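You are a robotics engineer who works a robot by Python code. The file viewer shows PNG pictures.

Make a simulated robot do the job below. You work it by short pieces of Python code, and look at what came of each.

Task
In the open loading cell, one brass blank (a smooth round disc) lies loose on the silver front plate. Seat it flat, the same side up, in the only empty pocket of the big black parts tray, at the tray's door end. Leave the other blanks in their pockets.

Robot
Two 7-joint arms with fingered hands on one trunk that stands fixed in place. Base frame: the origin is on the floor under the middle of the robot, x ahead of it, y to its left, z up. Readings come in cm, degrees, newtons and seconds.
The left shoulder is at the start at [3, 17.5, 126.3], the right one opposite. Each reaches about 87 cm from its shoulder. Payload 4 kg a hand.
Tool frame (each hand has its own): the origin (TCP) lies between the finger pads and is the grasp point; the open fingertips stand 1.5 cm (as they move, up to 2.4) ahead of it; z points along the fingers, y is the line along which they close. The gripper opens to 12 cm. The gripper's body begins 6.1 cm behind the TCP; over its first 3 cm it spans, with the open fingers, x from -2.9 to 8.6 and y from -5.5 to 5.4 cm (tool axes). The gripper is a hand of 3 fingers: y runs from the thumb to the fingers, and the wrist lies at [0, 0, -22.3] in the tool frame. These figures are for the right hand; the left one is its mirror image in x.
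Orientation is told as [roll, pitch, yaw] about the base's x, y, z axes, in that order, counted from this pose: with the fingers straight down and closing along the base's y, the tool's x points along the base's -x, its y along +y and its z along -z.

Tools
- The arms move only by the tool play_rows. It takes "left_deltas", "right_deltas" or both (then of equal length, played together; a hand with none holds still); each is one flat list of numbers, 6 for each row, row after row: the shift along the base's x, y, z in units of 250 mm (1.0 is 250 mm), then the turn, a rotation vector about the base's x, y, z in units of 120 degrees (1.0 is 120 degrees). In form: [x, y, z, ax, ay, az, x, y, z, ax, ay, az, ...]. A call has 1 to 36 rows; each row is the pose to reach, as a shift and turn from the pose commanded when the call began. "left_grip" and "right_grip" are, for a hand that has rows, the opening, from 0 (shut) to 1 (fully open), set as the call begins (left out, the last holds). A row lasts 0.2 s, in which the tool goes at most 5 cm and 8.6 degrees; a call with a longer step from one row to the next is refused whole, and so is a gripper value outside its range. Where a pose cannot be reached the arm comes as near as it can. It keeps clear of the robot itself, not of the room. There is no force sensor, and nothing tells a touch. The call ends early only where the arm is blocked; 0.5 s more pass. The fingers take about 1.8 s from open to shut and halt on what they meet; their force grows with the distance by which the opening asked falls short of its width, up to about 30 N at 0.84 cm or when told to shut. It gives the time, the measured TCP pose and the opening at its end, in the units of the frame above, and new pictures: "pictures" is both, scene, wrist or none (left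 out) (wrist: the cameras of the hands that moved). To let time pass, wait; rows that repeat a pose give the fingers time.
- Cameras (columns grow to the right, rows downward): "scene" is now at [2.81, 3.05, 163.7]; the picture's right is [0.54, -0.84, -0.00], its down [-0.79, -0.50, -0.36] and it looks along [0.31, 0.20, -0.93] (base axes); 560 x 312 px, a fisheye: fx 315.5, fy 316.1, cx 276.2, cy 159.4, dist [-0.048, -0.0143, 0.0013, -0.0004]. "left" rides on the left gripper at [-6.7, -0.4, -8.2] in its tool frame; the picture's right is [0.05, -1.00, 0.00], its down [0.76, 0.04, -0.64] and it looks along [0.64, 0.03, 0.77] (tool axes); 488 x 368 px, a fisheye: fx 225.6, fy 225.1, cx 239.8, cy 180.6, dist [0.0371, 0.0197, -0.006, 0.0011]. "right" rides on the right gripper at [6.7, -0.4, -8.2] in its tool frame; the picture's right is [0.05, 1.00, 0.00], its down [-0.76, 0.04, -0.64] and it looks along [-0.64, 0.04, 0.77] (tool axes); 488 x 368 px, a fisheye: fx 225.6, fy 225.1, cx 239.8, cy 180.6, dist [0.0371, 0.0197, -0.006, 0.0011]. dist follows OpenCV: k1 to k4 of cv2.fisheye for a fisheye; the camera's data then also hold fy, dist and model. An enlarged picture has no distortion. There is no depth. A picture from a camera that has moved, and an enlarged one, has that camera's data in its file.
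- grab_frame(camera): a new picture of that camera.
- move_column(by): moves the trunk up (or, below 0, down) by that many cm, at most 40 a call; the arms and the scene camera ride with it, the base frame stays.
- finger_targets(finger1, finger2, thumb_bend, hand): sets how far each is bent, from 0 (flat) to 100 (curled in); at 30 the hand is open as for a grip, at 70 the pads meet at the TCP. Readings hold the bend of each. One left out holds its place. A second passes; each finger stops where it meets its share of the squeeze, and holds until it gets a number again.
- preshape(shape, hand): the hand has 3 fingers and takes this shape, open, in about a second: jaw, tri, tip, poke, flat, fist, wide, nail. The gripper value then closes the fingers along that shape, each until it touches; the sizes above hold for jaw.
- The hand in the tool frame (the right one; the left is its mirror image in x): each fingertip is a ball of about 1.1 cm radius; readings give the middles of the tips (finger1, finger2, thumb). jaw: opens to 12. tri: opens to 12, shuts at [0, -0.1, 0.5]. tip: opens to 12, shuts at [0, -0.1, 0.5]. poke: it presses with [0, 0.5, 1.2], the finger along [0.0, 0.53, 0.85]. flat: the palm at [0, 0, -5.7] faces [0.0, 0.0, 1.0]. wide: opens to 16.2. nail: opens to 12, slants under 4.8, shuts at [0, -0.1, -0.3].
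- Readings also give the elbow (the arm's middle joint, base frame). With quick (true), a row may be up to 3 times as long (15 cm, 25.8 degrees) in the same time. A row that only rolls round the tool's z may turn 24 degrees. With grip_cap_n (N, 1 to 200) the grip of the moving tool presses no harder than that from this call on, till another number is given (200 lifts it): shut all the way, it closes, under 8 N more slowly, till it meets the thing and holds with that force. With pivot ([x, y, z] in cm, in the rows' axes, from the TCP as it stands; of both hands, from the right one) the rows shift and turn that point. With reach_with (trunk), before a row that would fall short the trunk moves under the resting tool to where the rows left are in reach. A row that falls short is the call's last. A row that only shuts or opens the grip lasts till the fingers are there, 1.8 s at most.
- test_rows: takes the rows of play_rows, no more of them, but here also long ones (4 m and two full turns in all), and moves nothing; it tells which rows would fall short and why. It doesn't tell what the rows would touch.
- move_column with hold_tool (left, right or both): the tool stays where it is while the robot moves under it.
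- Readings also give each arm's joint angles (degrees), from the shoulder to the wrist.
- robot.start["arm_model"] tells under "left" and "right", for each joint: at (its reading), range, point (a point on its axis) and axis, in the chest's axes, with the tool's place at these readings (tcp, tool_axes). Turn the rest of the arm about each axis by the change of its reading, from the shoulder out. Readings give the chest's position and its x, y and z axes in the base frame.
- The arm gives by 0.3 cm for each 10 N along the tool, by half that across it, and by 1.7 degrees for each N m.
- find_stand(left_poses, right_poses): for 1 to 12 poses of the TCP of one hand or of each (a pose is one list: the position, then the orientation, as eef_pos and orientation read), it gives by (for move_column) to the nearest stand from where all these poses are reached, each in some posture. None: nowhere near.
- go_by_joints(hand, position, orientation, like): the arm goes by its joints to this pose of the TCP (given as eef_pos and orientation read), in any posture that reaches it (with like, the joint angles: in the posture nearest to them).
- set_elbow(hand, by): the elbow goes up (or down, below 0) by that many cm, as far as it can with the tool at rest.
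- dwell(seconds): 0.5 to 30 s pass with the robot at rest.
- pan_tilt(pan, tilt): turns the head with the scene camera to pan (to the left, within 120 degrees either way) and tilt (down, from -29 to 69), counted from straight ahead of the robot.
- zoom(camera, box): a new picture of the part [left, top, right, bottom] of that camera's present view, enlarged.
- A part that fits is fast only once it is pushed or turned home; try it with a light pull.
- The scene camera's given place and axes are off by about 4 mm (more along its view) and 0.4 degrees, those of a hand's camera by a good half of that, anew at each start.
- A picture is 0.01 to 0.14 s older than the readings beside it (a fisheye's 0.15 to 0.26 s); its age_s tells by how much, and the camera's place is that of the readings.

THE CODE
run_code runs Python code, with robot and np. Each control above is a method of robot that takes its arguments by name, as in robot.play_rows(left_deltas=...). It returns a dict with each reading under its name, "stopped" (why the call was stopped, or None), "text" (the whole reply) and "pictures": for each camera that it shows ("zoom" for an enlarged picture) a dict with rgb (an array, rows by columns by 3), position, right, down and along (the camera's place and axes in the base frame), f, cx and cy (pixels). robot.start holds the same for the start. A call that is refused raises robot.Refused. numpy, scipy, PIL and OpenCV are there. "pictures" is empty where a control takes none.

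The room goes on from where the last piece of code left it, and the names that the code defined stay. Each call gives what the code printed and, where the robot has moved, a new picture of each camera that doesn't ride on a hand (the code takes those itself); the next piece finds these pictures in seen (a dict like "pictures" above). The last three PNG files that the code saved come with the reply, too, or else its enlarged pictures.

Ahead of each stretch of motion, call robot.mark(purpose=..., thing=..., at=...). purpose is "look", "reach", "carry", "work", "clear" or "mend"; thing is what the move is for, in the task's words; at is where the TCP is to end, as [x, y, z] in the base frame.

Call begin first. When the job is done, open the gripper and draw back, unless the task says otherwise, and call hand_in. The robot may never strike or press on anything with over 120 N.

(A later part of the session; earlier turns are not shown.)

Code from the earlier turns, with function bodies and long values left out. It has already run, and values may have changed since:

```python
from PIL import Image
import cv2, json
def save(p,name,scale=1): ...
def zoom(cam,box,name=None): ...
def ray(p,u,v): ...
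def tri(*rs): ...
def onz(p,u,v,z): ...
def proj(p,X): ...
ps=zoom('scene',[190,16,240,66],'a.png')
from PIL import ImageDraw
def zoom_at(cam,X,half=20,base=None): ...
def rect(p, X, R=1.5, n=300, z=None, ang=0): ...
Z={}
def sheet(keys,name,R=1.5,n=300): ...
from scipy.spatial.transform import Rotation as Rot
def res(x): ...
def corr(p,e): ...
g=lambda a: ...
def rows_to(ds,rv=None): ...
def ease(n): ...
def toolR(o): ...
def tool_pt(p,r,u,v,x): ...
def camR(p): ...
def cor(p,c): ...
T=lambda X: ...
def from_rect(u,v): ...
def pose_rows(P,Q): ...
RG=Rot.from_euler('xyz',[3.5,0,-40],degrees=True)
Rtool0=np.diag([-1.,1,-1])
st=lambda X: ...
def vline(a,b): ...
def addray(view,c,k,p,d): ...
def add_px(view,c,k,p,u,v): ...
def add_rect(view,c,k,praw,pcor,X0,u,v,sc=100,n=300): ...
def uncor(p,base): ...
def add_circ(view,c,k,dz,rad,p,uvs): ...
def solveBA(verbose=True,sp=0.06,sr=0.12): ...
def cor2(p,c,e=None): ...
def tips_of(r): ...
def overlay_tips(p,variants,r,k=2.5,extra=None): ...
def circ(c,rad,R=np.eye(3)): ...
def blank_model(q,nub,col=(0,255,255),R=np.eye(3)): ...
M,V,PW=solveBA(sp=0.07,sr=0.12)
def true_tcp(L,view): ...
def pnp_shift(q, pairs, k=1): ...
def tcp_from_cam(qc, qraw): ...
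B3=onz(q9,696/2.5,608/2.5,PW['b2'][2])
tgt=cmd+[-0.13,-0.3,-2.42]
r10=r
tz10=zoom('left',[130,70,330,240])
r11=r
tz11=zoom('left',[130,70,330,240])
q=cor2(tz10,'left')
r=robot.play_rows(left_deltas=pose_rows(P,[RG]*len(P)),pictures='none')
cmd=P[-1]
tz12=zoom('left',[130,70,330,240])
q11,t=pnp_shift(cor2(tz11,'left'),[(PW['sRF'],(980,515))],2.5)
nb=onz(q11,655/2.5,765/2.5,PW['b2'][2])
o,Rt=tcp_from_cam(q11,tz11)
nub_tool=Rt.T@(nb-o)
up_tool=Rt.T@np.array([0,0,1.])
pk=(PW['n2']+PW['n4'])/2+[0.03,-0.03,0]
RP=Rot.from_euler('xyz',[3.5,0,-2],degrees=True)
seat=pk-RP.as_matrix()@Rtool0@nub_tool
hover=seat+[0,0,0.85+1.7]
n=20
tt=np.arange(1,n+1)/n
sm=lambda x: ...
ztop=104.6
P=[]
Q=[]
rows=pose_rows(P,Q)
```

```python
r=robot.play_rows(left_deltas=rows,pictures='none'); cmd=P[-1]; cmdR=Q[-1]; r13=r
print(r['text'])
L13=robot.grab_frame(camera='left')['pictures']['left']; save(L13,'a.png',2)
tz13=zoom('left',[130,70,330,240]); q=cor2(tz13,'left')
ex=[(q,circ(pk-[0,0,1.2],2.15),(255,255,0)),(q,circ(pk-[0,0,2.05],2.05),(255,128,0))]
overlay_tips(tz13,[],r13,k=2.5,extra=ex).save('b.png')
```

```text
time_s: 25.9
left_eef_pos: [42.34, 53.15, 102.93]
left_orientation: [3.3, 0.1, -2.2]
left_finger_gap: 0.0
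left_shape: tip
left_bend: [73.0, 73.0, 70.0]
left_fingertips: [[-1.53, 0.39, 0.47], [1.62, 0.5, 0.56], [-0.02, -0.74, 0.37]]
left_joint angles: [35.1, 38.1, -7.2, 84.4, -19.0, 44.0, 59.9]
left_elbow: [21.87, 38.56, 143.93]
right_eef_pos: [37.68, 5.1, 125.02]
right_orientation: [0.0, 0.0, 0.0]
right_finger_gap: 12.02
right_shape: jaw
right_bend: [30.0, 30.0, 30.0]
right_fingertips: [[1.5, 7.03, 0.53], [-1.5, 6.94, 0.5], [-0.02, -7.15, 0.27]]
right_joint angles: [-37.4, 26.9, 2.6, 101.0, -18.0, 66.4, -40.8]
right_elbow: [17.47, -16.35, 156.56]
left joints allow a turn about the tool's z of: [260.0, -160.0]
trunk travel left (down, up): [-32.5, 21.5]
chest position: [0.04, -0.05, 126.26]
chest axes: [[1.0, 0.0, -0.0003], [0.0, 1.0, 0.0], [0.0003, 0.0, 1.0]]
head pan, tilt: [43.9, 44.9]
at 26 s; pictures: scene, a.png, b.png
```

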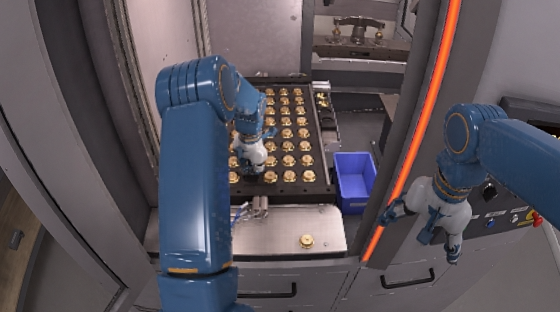

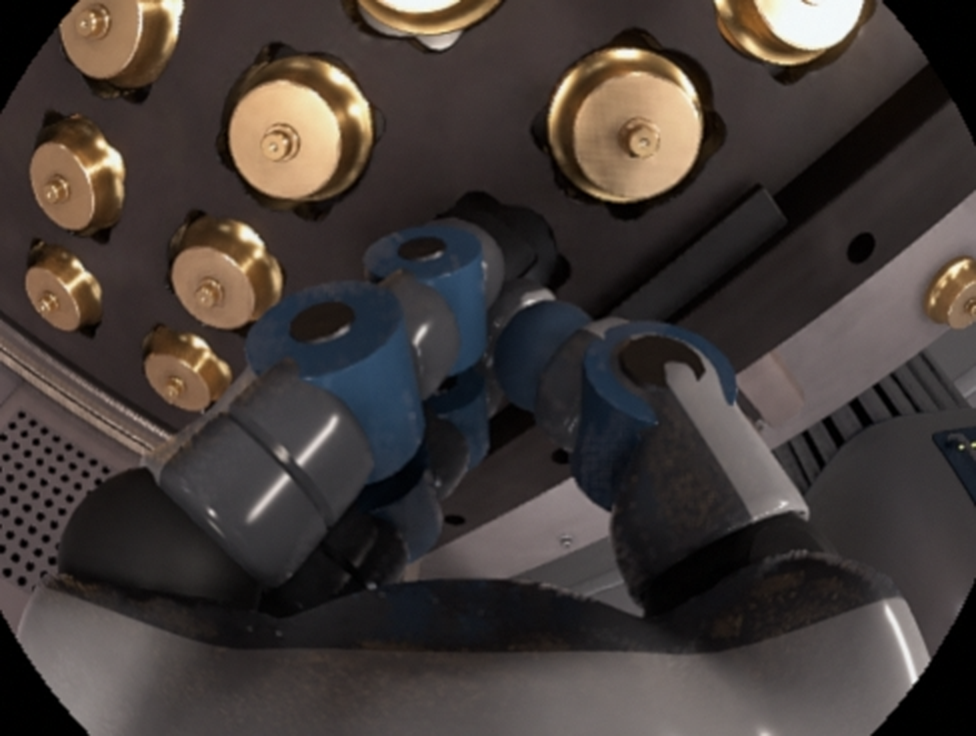

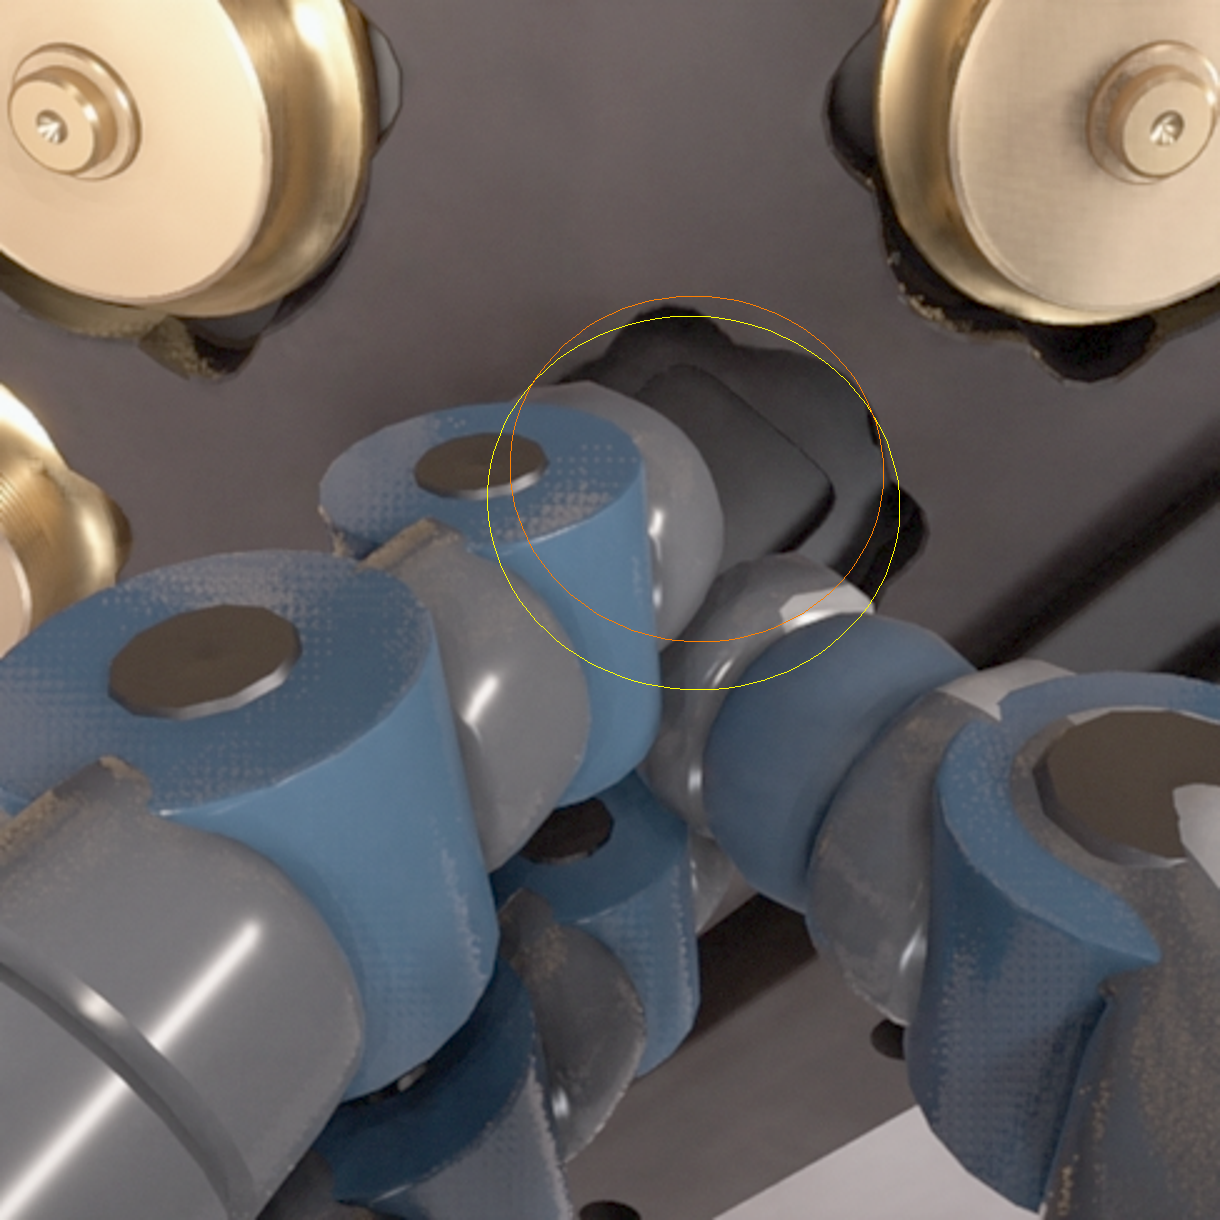

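```python
S5=robot.grab_frame(camera='scene')['pictures']['scene']; R5=robot.grab_frame(camera='right')['pictures']['right']
sa=zoom('scene',[282,216,332,266]); save(sa,'a.png',1.5)
Bx=onz(cor2(S5,'scene'),306,240,96.0); print(Bx)
ra=zoom_at('right',Bx,half=30,base=R5); save(ra,'b.png',1.8)
save(zoom('scene',[220,80,380,270]),'c.png',1.8)
```

```text
[38.83 29.12 96.  ]
at 27 s; pictures: a.png, b.png, c.png
```

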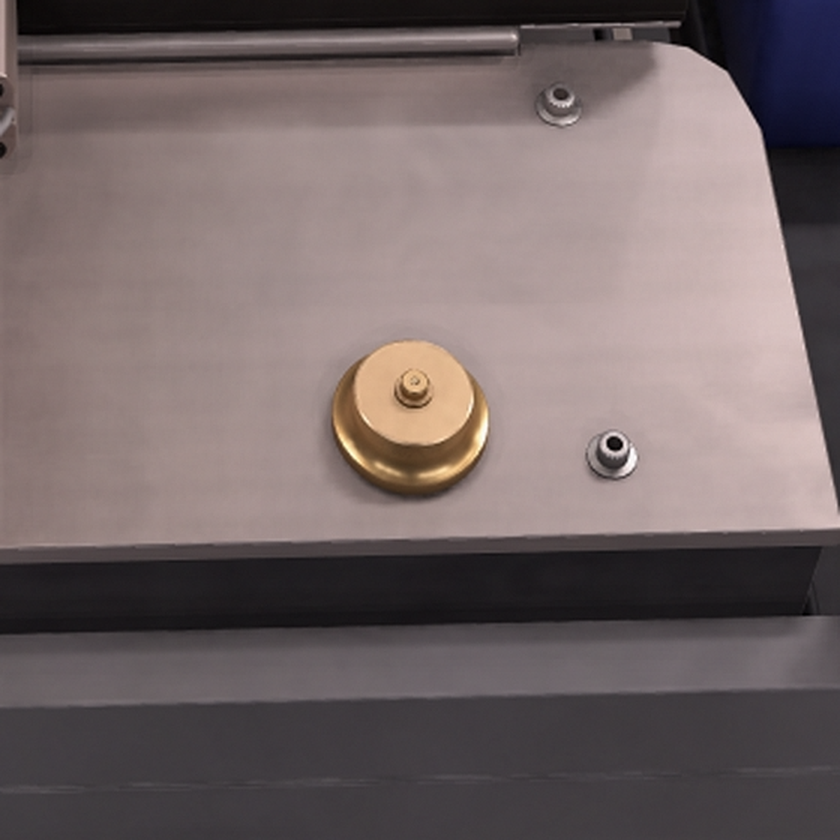

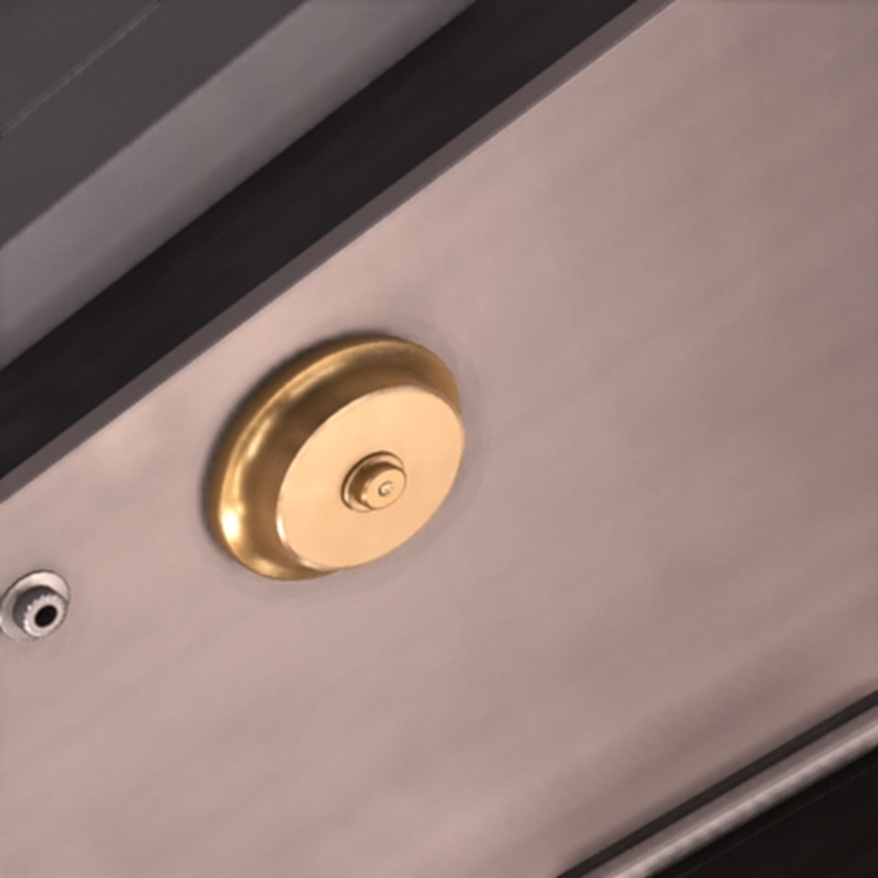

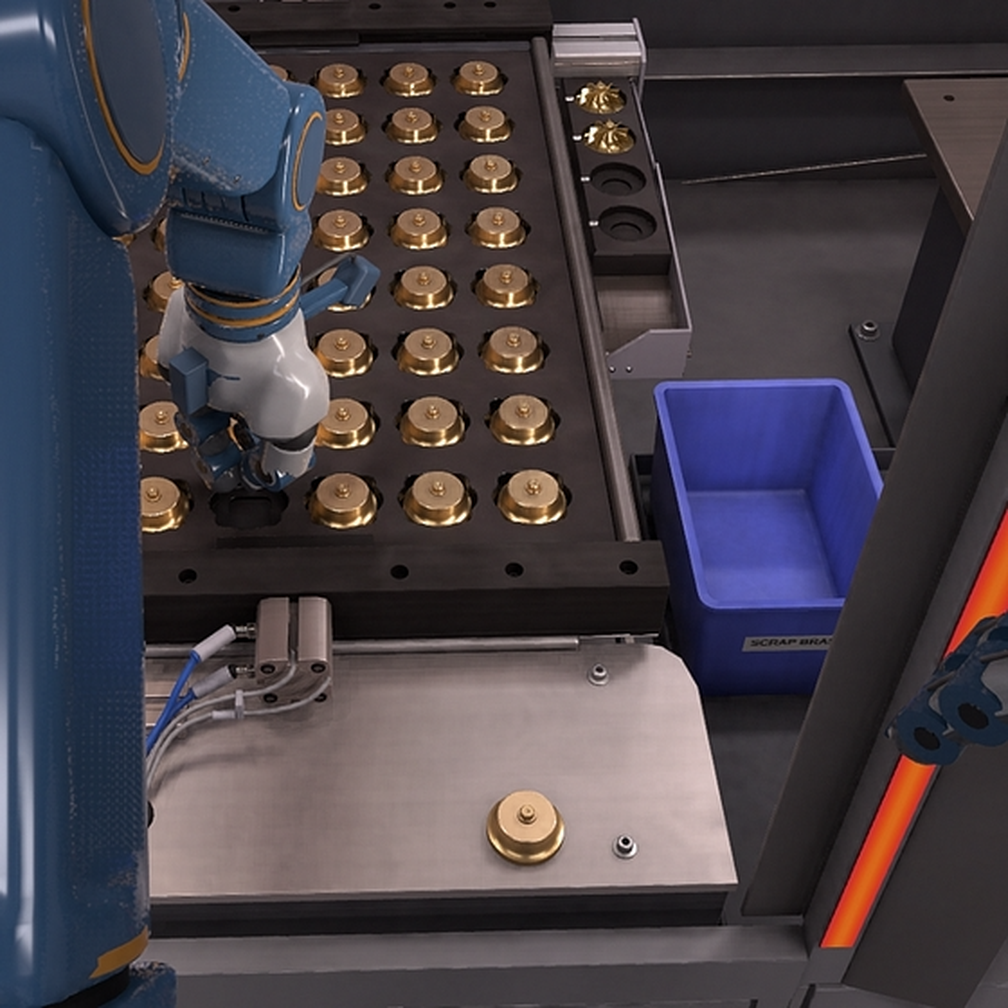

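```python
P0=dict(PW); P0['b4']=np.array([38.9,28.9,96.67])
P0['m3']=onz(cor2(tz13,'left'),50/2.5,128/2.5,100.6); print('m3',P0['m3'])
add_px('left13','left','n4',tz13,1165/2.5,128/2.5); add_px('left13','left','m3',tz13,50/2.5,128/2.5)
add_px('scene5','scene','b4',sa,415/1.5,381/1.5); add_px('scene5','scene','sRF',sa,615/1.5,443/1.5); add_px('scene5','scene','sRR',sa,561/1.5,94/1.5)
add_px('right5','right','b4',ra,386/1.8,489/1.8); add_px('right5','right','sRF',ra,46/1.8,615/1.8)
keys3=['h4','h3','sLF']
ZL13={k:zoom_at('left',PW[k],half=25,base=L13) for k in keys3}
ims=[g(rect(cor2(ZL13[k],'left'),PW[k],1.5,300)) for k in keys3]
zm=zoom_at('scene',P0['m3'],half=15,base=S5)
ims+=[g(rect(cor2(Z['pk',c],c),P0['m3'],1.5,300)) for c in ('scene','right')]+[g(rect(cor2(ps,'scene'),P0['m3'],1.5,300))]
Image.fromarray(np.vstack([np.hstack(ims[:3]),np.hstack(ims[3:])])).save('a.png')
zp13=zoom('left',[215,85,295,165]); Image.fromarray((255*(zp13['rgb']/255.)**0.45).astype(np.uint8)).resize((976,976),Image.BICUBIC).save('b.png')
```

```text
m3 [ 46.72  57.85 100.6 ]
at 27 s; pictures: a.png, b.png
```

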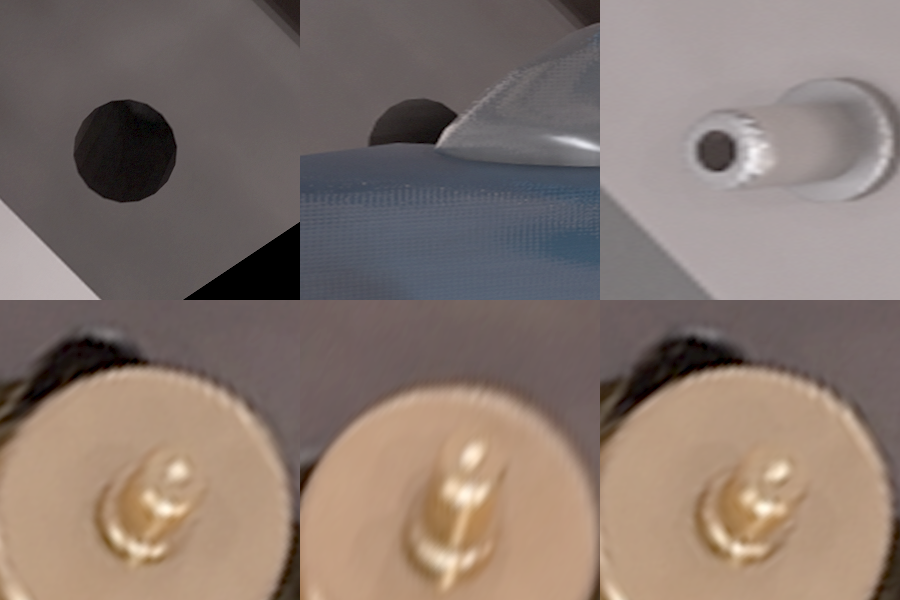

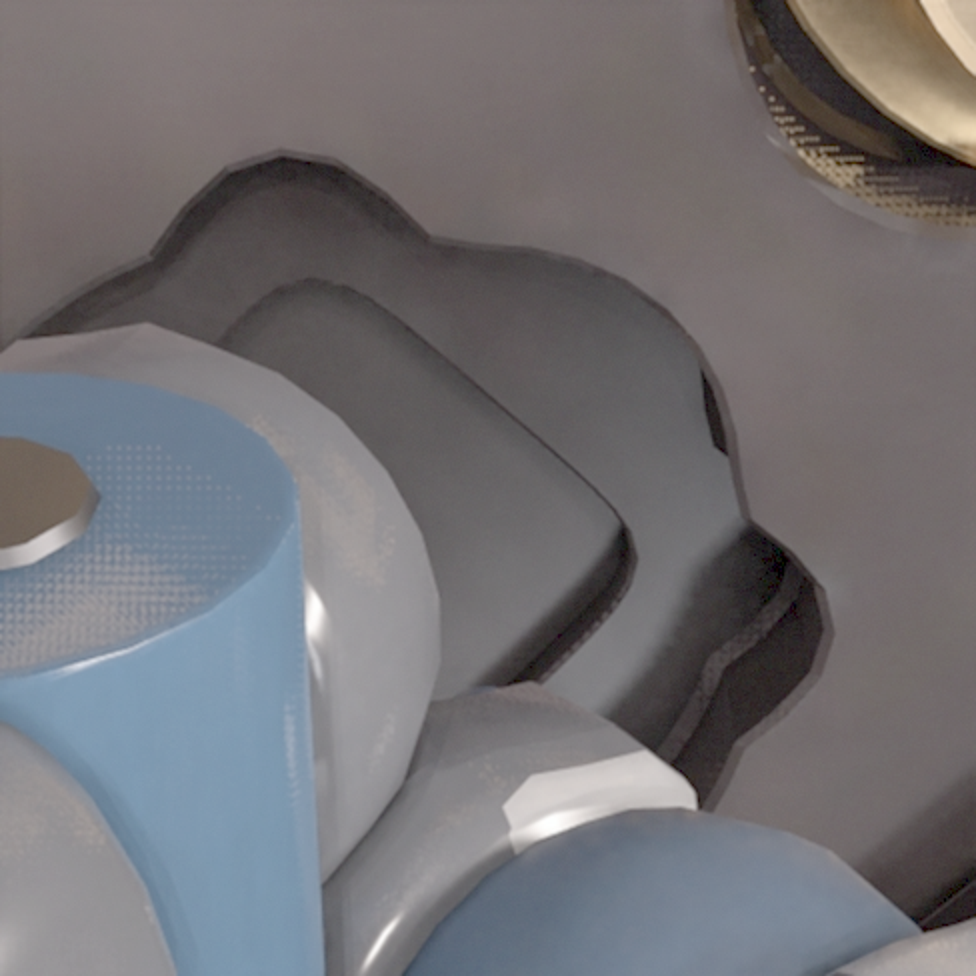

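```python
for k,(u,v) in {'h4':(125,151),'h3':(117,149),'sLF':(117,150)}.items(): add_rect('left13','left',k,ZL13[k],cor2(ZL13[k],'left'),PW[k],u,v)
add_rect('scene0','scene','m3',ps,cor2(ps,'scene'),P0['m3'],176,171); add_rect('right0','right','m3',Z['pk','right'],cor2(Z['pk','right'],'right'),P0['m3'],171,158)
M_old=M; PW_old=PW
M,V,PW=solveBA(sp=0.09,sr=0.12)
def corv(p,c,view): return cor2(p,c,M[c]+V[view])
q=corv(zp13,'left','left13'); zt=PW['n4'][2]-1.2
for nm,uv,z in [('lobe +x',(283,152),zt),('lobe -y',(833,622),zt),('cusp',(150,256),zt),('cusp',(433,238),zt),('cusp',(750,517),zt),('cusp',(745,750),zt),('sq +x',(308,279),zt-0.85),('sq -y',(636,560),zt-0.85)]:
    print(nm,onz(q,uv[0]/2,uv[1]/2,z))
print('mid',(PW['n2']+PW['n4'])/2)
im=rect(corv(Z['pk','left'],'left','left0'),(PW['n2']+PW['n4'])/2,R=3,n=900,z=zt); im=Image.fromarray(g(im)); d=ImageDraw.Draw(im)
for rad in (2.0,2.15): d.ellipse([450-rad*150,450-rad*150,450+rad*150,450+rad*150],outline=(0,255,0))
im.save('a.png')
```

```text
cost 31.43520127234306 dr 0.010019558373234955
scene [-0.06  0.22 -0.75  0.27 -0.1   0.44] [0.24 0.23 0.2  0.16 0.17 0.14]
left [ 0.04  0.1   0.6  -0.14  0.22 -0.3 ] [0.12 0.15 0.14 0.1  0.13 0.13]
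right [ 0.02  0.21  0.02 -0.07 -0.03  0.13] [0.13 0.14 0.15 0.13 0.14 0.14]
left0 [ 0.02  0.01  0.07  0.01 -0.07  0.11]
left1 [ 0.06  0.03  0.12 -0.06 -0.04  0.08]
left13 [ 0.02 -0.11 -0.07  0.04 -0.01  0.01]
left2 [-0.02 -0.03 -0.09  0.01  0.22 -0.29]
left3 [-0.07  0.11  0.06 -0.05 -0.04 -0.01]
right0 [ 0.01  0.02 -0.    0.01 -0.01  0.04]
right2 [ 0.    0.01 -0.01 -0.    0.01  0.01]
right3 [-0.    0.01  0.01 -0.01 -0.01  0.  ]
right5 [-0.    0.    0.01 -0.02 -0.   -0.02]
scene0 [-0.01  0.02 -0.06  0.05 -0.08 -0.05]
scene1 [ 0.   -0.01 -0.03  0.01  0.02  0.04]
scene3 [ 0.01 -0.    0.04 -0.02  0.02 -0.01]
scene5 [-0.01 -0.    0.02 -0.02  0.03  0.07]
blank [37.92 35.39 96.7 ] [0.11 0.11 0.19]
n1 [ 34.37  61.12 100.62] [0.13 0.14 0.18]
n2 [ 38.34  57.13 100.62] [0.13 0.13 0.18]
n4 [ 46.24  49.25 100.61] [0.13 0.13 0.18]
sRF [41.92 24.54 95.24] [0.12 0.11 0.19]
sLR [25.16 56.98 95.24] [0.12 0.13 0.19]
sLF [17.37 49.2  95.23] [0.12 0.12 0.19]
h3 [ 35.47  50.74 100.59] [0.12 0.12 0.18]
h4 [ 43.81  42.39 100.58] [0.12 0.12 0.18]
b2 [42.5  27.61 96.7 ] [0.12 0.11 0.19]
sRR [49.54 32.1  95.31] [0.14 0.13 0.2 ]
b4 [39.08 28.86 96.72] [0.12 0.13 0.22]
m3 [ 46.88  57.72 100.63] [0.14 0.14 0.19]
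lobe +x [44.82 53.17 99.41]
lobe -y [42.38 50.67 99.41]
cusp [44.4  53.82 99.41]
cusp [44.4  52.53 99.41]
cusp [42.97 51.09 99.41]
cusp [41.68 51.08 99.41]
sq +x [43.93 53.19 98.56]
sq -y [42.33 51.6  98.56]
mid [ 42.29  53.19 100.62]
at 27 s; pictures: a.png
```

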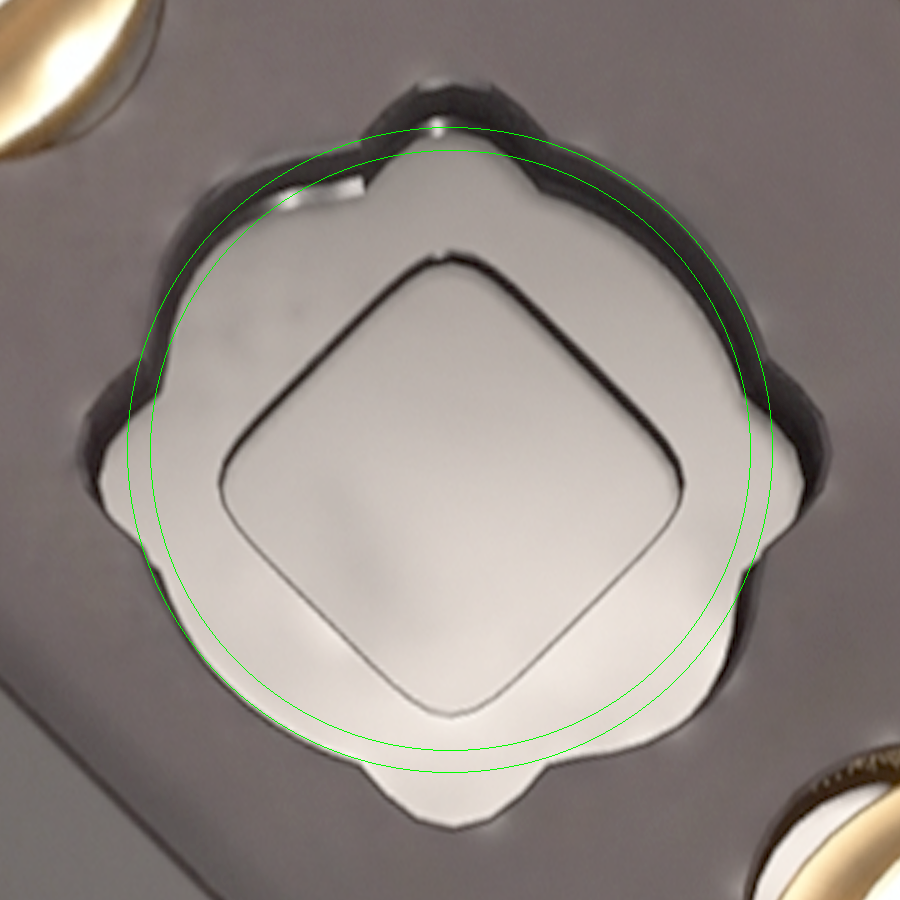

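```python
pk=np.array([42.32,53.18,100.62]); B4=PW['b4'].copy(); B4[2]=96.70; plate=96.70-2.05
robot.mark(purpose='mend',thing='the brass blank that fell back on the plate',at=[39.05,28.85,96.0])
def trap(n,a=3):
    v=np.ones(n); 
    for i in range(a): v[i]=v[-1-i]=np.sin(np.pi/2*(i+0.5)/a)**2*0.85+0.15
    return np.cumsum(v)/v.sum()
RN=Rot.from_euler('xyz',[0,0,-88],degrees=True)
tgt=np.array([B4[0],B4[1],101.0]); n=14; e=trap(n); tt=np.arange(1,n+1)/n
exy=np.r_[0,trap(n-1)]
P=[np.r_[cmd[:2]+(tgt[:2]-cmd[:2])*a, cmd[2]+2.8*sm(t_/0.22)+(tgt[2]-cmd[2]-2.8)*sm((t_-0.6)/0.4)] for a,t_ in zip(exy,tt)]
dR=(RN*cmdR.inv()).as_rotvec(); Q=[Rot.from_rotvec(dR*a)*cmdR for a in e]
for p_,q_ in zip(P,Q): print(p_,q_.as_euler('xyz',degrees=True))
rows=pose_rows(P,Q); t=robot.test_rows(left_deltas=rows); print(t['text'])
```

```text
[ 42.35  53.07 103.54] [ 3.45  0.05 -3.55]
[ 42.28  52.59 104.86] [ 3.3   0.17 -7.87]
[ 42.1   51.25 105.65] [  3.03   0.34 -14.95]
[ 41.81  49.07 105.65] [  2.73   0.49 -22.46]
[ 41.5   46.75 105.65] [  2.42   0.6  -29.98]
[ 41.18  44.44 105.65] [  2.09   0.67 -37.49]
[ 40.87  42.12 105.65] [  1.75   0.69 -45.  ]
[ 40.56  39.8  105.65] [  1.41   0.67 -52.51]
[ 40.24  37.49 105.5 ] [  1.08   0.6  -60.02]
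[ 39.93  35.17 104.73] [  0.77   0.49 -67.54]
[ 39.62  32.85 103.57] [  0.47   0.34 -75.05]
[ 39.32  30.67 102.36] [  0.2    0.17 -82.13]
[ 39.14  29.34 101.39] [  0.05   0.05 -86.45]
[ 39.08  28.86 101.  ] [  0.   0. -88.]
every row is in reach
left fingertips at the last pose, as now bent (base frame): [[39.6, 27.4, 100.4], [39.5, 30.6, 100.4], [38.3, 28.9, 100.7]]
at 27 s; pictures: scene
```

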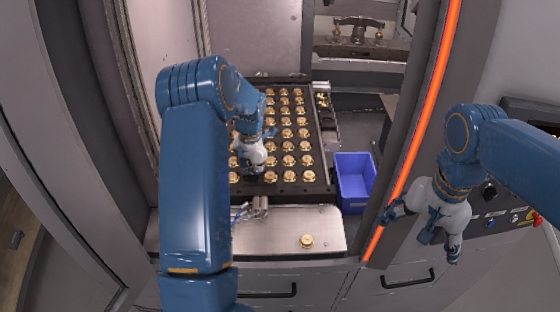

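```python
r=robot.play_rows(left_deltas=rows,left_grip=1.0,grip_cap_n=10,pictures='none'); cmd=P[-1]; cmdR=Q[-1]
print(r['time_s'],r['left_eef_pos'],r['left_orientation'],r['stopped'],r['left_finger_gap'])
r=robot.preshape(shape='nail',hand='left'); r14=r
print(r['text'])
L14=robot.grab_frame(camera='left')['pictures']['left']; save(L14,'a.png',2)
```

```text
29.9 [39.05, 28.92, 101.02] [0.1, 0.1, -88.1] None 11.98
time_s: 30.8
left_eef_pos: [39.09, 28.93, 100.99]
left_orientation: [0.1, 0.1, -88.0]
left_finger_gap: 11.97
left_shape: nail
left_bend: [30.0, 30.0, 27.0]
left_fingertips: [[-1.53, 6.81, 0.67], [1.55, 6.75, 0.65], [-0.04, -7.16, 0.26]]
left_joint angles: [21.8, 31.4, 4.4, 121.0, -47.4, 29.7, 26.0]
left_elbow: [22.01, 33.7, 148.6]
right_eef_pos: [37.69, 5.1, 125.02]
right_orientation: [0.0, 0.0, 0.0]
right_finger_gap: 12.02
right_shape: jaw
right_bend: [30.0, 30.0, 30.0]
right_fingertips: [[1.5, 7.03, 0.53], [-1.5, 6.94, 0.5], [-0.02, -7.15, 0.27]]
right_joint angles: [-37.4, 26.9, 2.6, 101.0, -18.0, 66.4, -40.8]
right_elbow: [17.47, -16.35, 156.56]
trunk travel left (down, up): [-32.5, 21.5]
chest position: [0.05, -0.05, 126.25]
chest axes: [[1.0, 0.0, -0.0004], [0.0, 1.0, -0.0001], [0.0004, 0.0001, 1.0]]
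head pan, tilt: [43.9, 44.9]
at 31 s; pictures: scene, a.png
```

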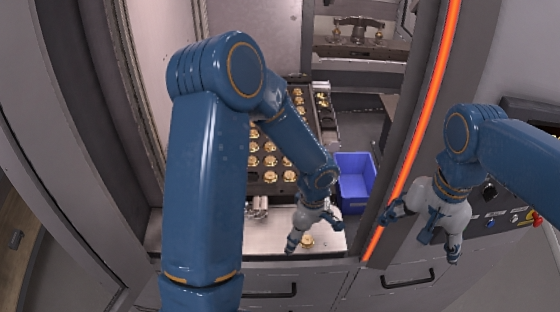

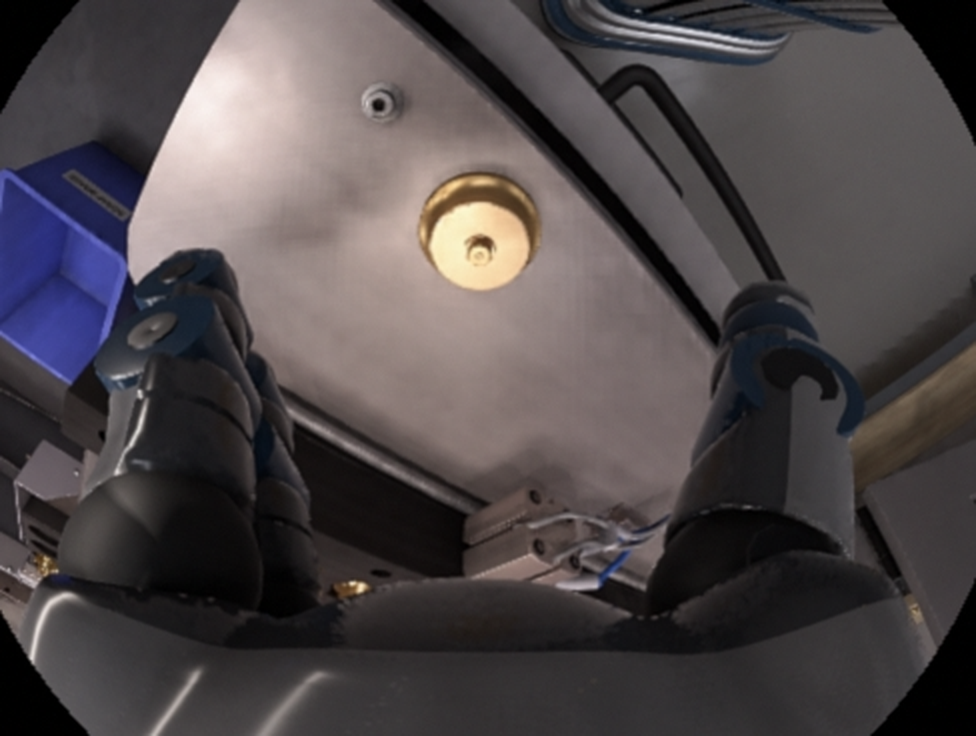

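```python
tgt=np.array([B4[0]-0.1,B4[1],98.2])
n=7; P=[cmd+(tgt-cmd)*a for a in ease(n)]
r=robot.play_rows(left_deltas=pose_rows(P,[RN]*n),left_grip=0.385,pictures='none'); cmd=tgt; r15=r
print(r['text'])
L15=robot.grab_frame(camera='left')['pictures']['left']
S6=robot.grab_frame(camera='scene')['pictures']['scene']; R6=robot.grab_frame(camera='right')['pictures']['right']
tz15=zoom('left',[130,50,350,240]); q=cor2(tz15,'left')
overlay_tips(tz15,[(q,(0,255,0))],r15,k=2.5,extra=blank_model(q,B4)).save('a.png')
rz15=zoom_at('right',B4+[0,0,1],half=32,base=R6); q=cor2(rz15,'right')
overlay_tips(rz15,[(q,(0,255,0))],r15,k=2,extra=blank_model(q,B4)).save('b.png')
sz15=zoom_at('scene',B4+[0,0,1],half=24,base=S6); q=corv(sz15,'scene','scene5')
overlay_tips(sz15,[(q,(0,255,0))],r15,k=2,extra=blank_model(q,B4)).save('c.png')
```

```text
time_s: 32.7
left_eef_pos: [39.06, 29.05, 98.2]
left_orientation: [0.0, 0.1, -88.0]
left_finger_gap: 4.81
left_shape: nail
left_bend: [56.0, 56.0, 47.0]
left_fingertips: [[-1.43, 3.5, -0.21], [1.43, 3.55, -0.05], [0.02, -3.48, -0.44]]
left_joint angles: [20.7, 35.4, 1.4, 120.3, -50.5, 26.0, 28.6]
left_elbow: [23.67, 33.33, 146.86]
right_eef_pos: [37.68, 5.09, 125.02]
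right_orientation: [0.0, 0.0, 0.0]
right_finger_gap: 12.02
right_shape: jaw
right_bend: [30.0, 30.0, 30.0]
right_fingertips: [[1.5, 7.03, 0.53], [-1.5, 6.94, 0.5], [-0.02, -7.15, 0.27]]
right_joint angles: [-37.4, 26.9, 2.6, 101.0, -18.0, 66.4, -40.8]
right_elbow: [17.47, -16.35, 156.56]
left joints allow a turn about the tool's z of: [220.0, -240.0]
trunk travel left (down, up): [-32.5, 21.5]
chest position: [0.04, -0.06, 126.25]
chest axes: [[1.0, 0.0, -0.0003], [0.0, 1.0, 0.0], [0.0003, 0.0, 1.0]]
head pan, tilt: [43.9, 44.9]
at 33 s; pictures: scene, a.png, b.png, c.png
```

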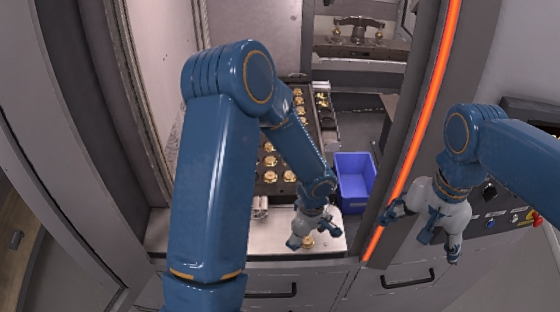

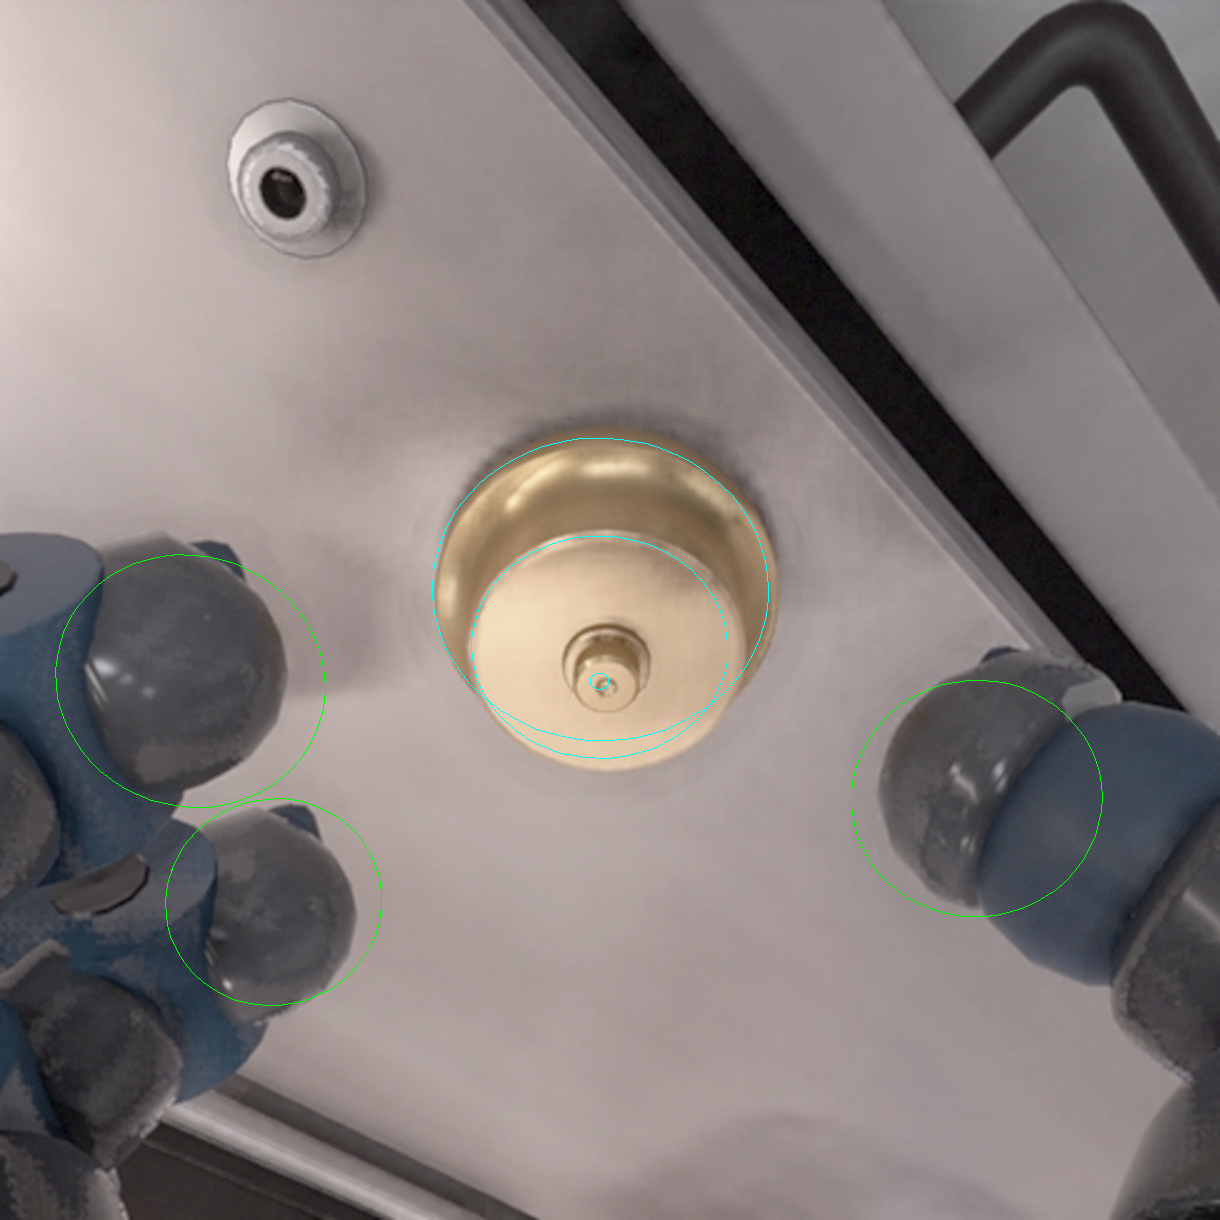

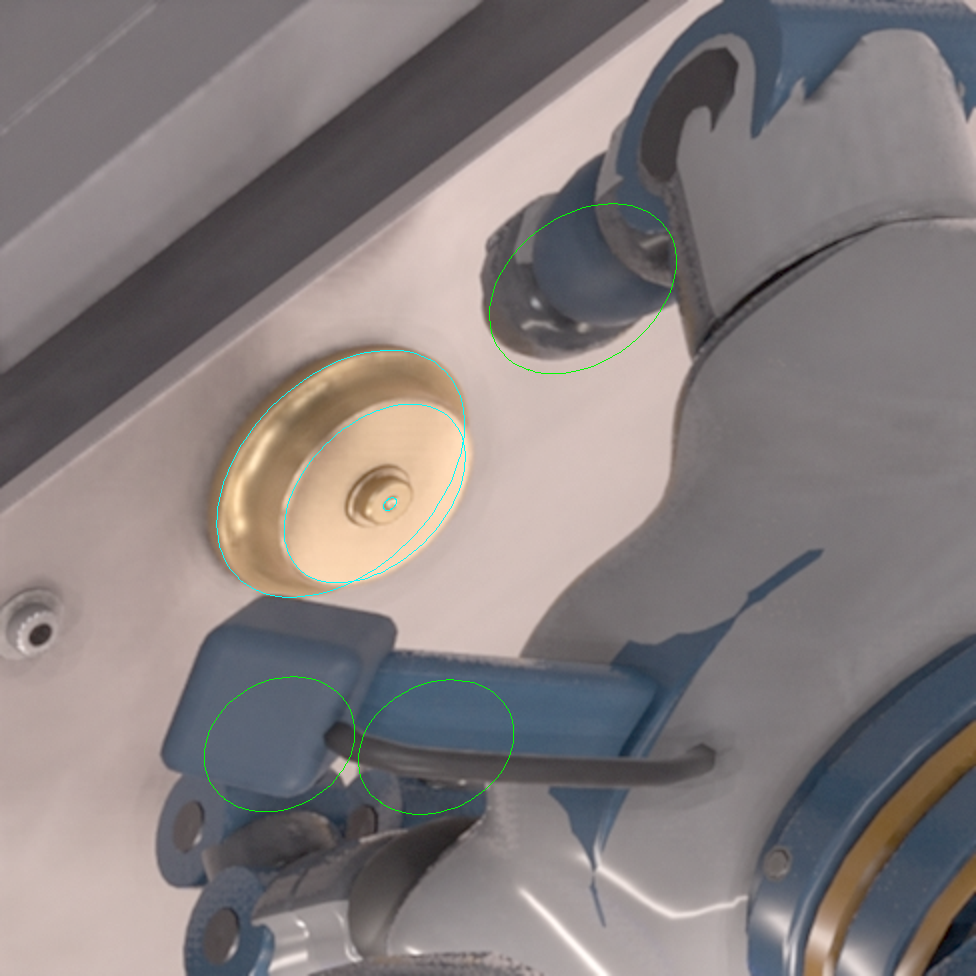

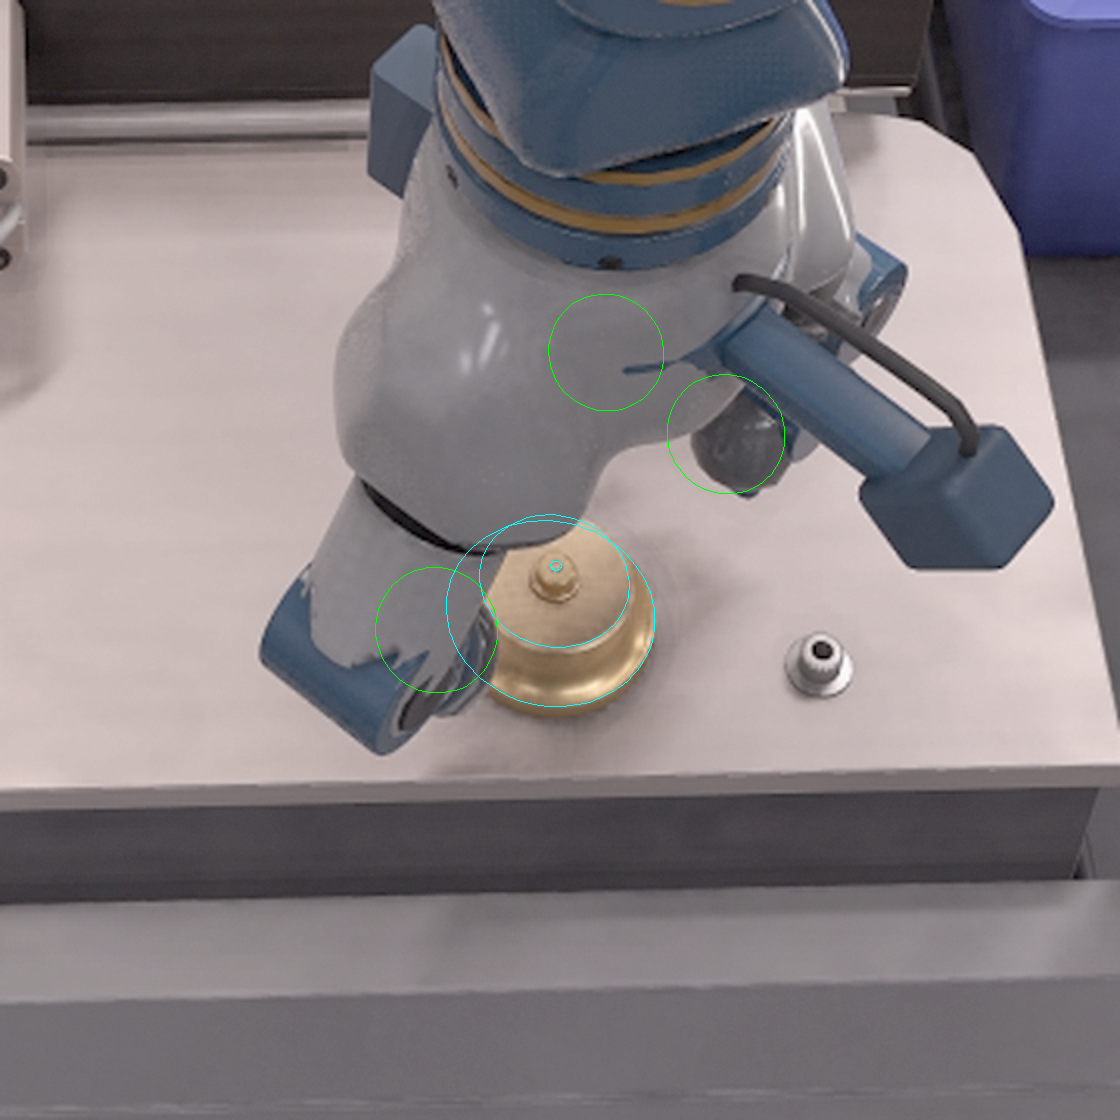

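```python
L15=robot.grab_frame(camera='left')['pictures']['left']
a1=zoom('left',[145,120,225,220]); a2=zoom('left',[265,120,355,210])
tp=tips_of(r15)
s1=zoom_at('scene',tp[0],half=9,base=S6); s2=zoom_at('right',tp[2],half=12,base=R6)
G2=lambda a:(255*(a/255.)**0.5).astype(np.uint8)
Image.fromarray(G2(a1['rgb'])).resize((976,976),Image.BICUBIC).save('a.png')
Image.fromarray(G2(a2['rgb'])).resize((976,976),Image.BICUBIC).save('b.png')
Image.fromarray(np.hstack([G2(s1['rgb']),cv2.resize(G2(s2['rgb']),(560,560))])).save('c.png')
print(robot.test_rows(left_deltas=[0,0,0,0,0,0])['text'])
```

```text
every row is in reach
left fingertips at the last pose, as now bent (base frame): [[42.5, 27.6, 98.4], [42.4, 30.6, 98.3], [35.5, 28.8, 98.6]]
at 33 s; pictures: scene, a.png, b.png, c.png
```

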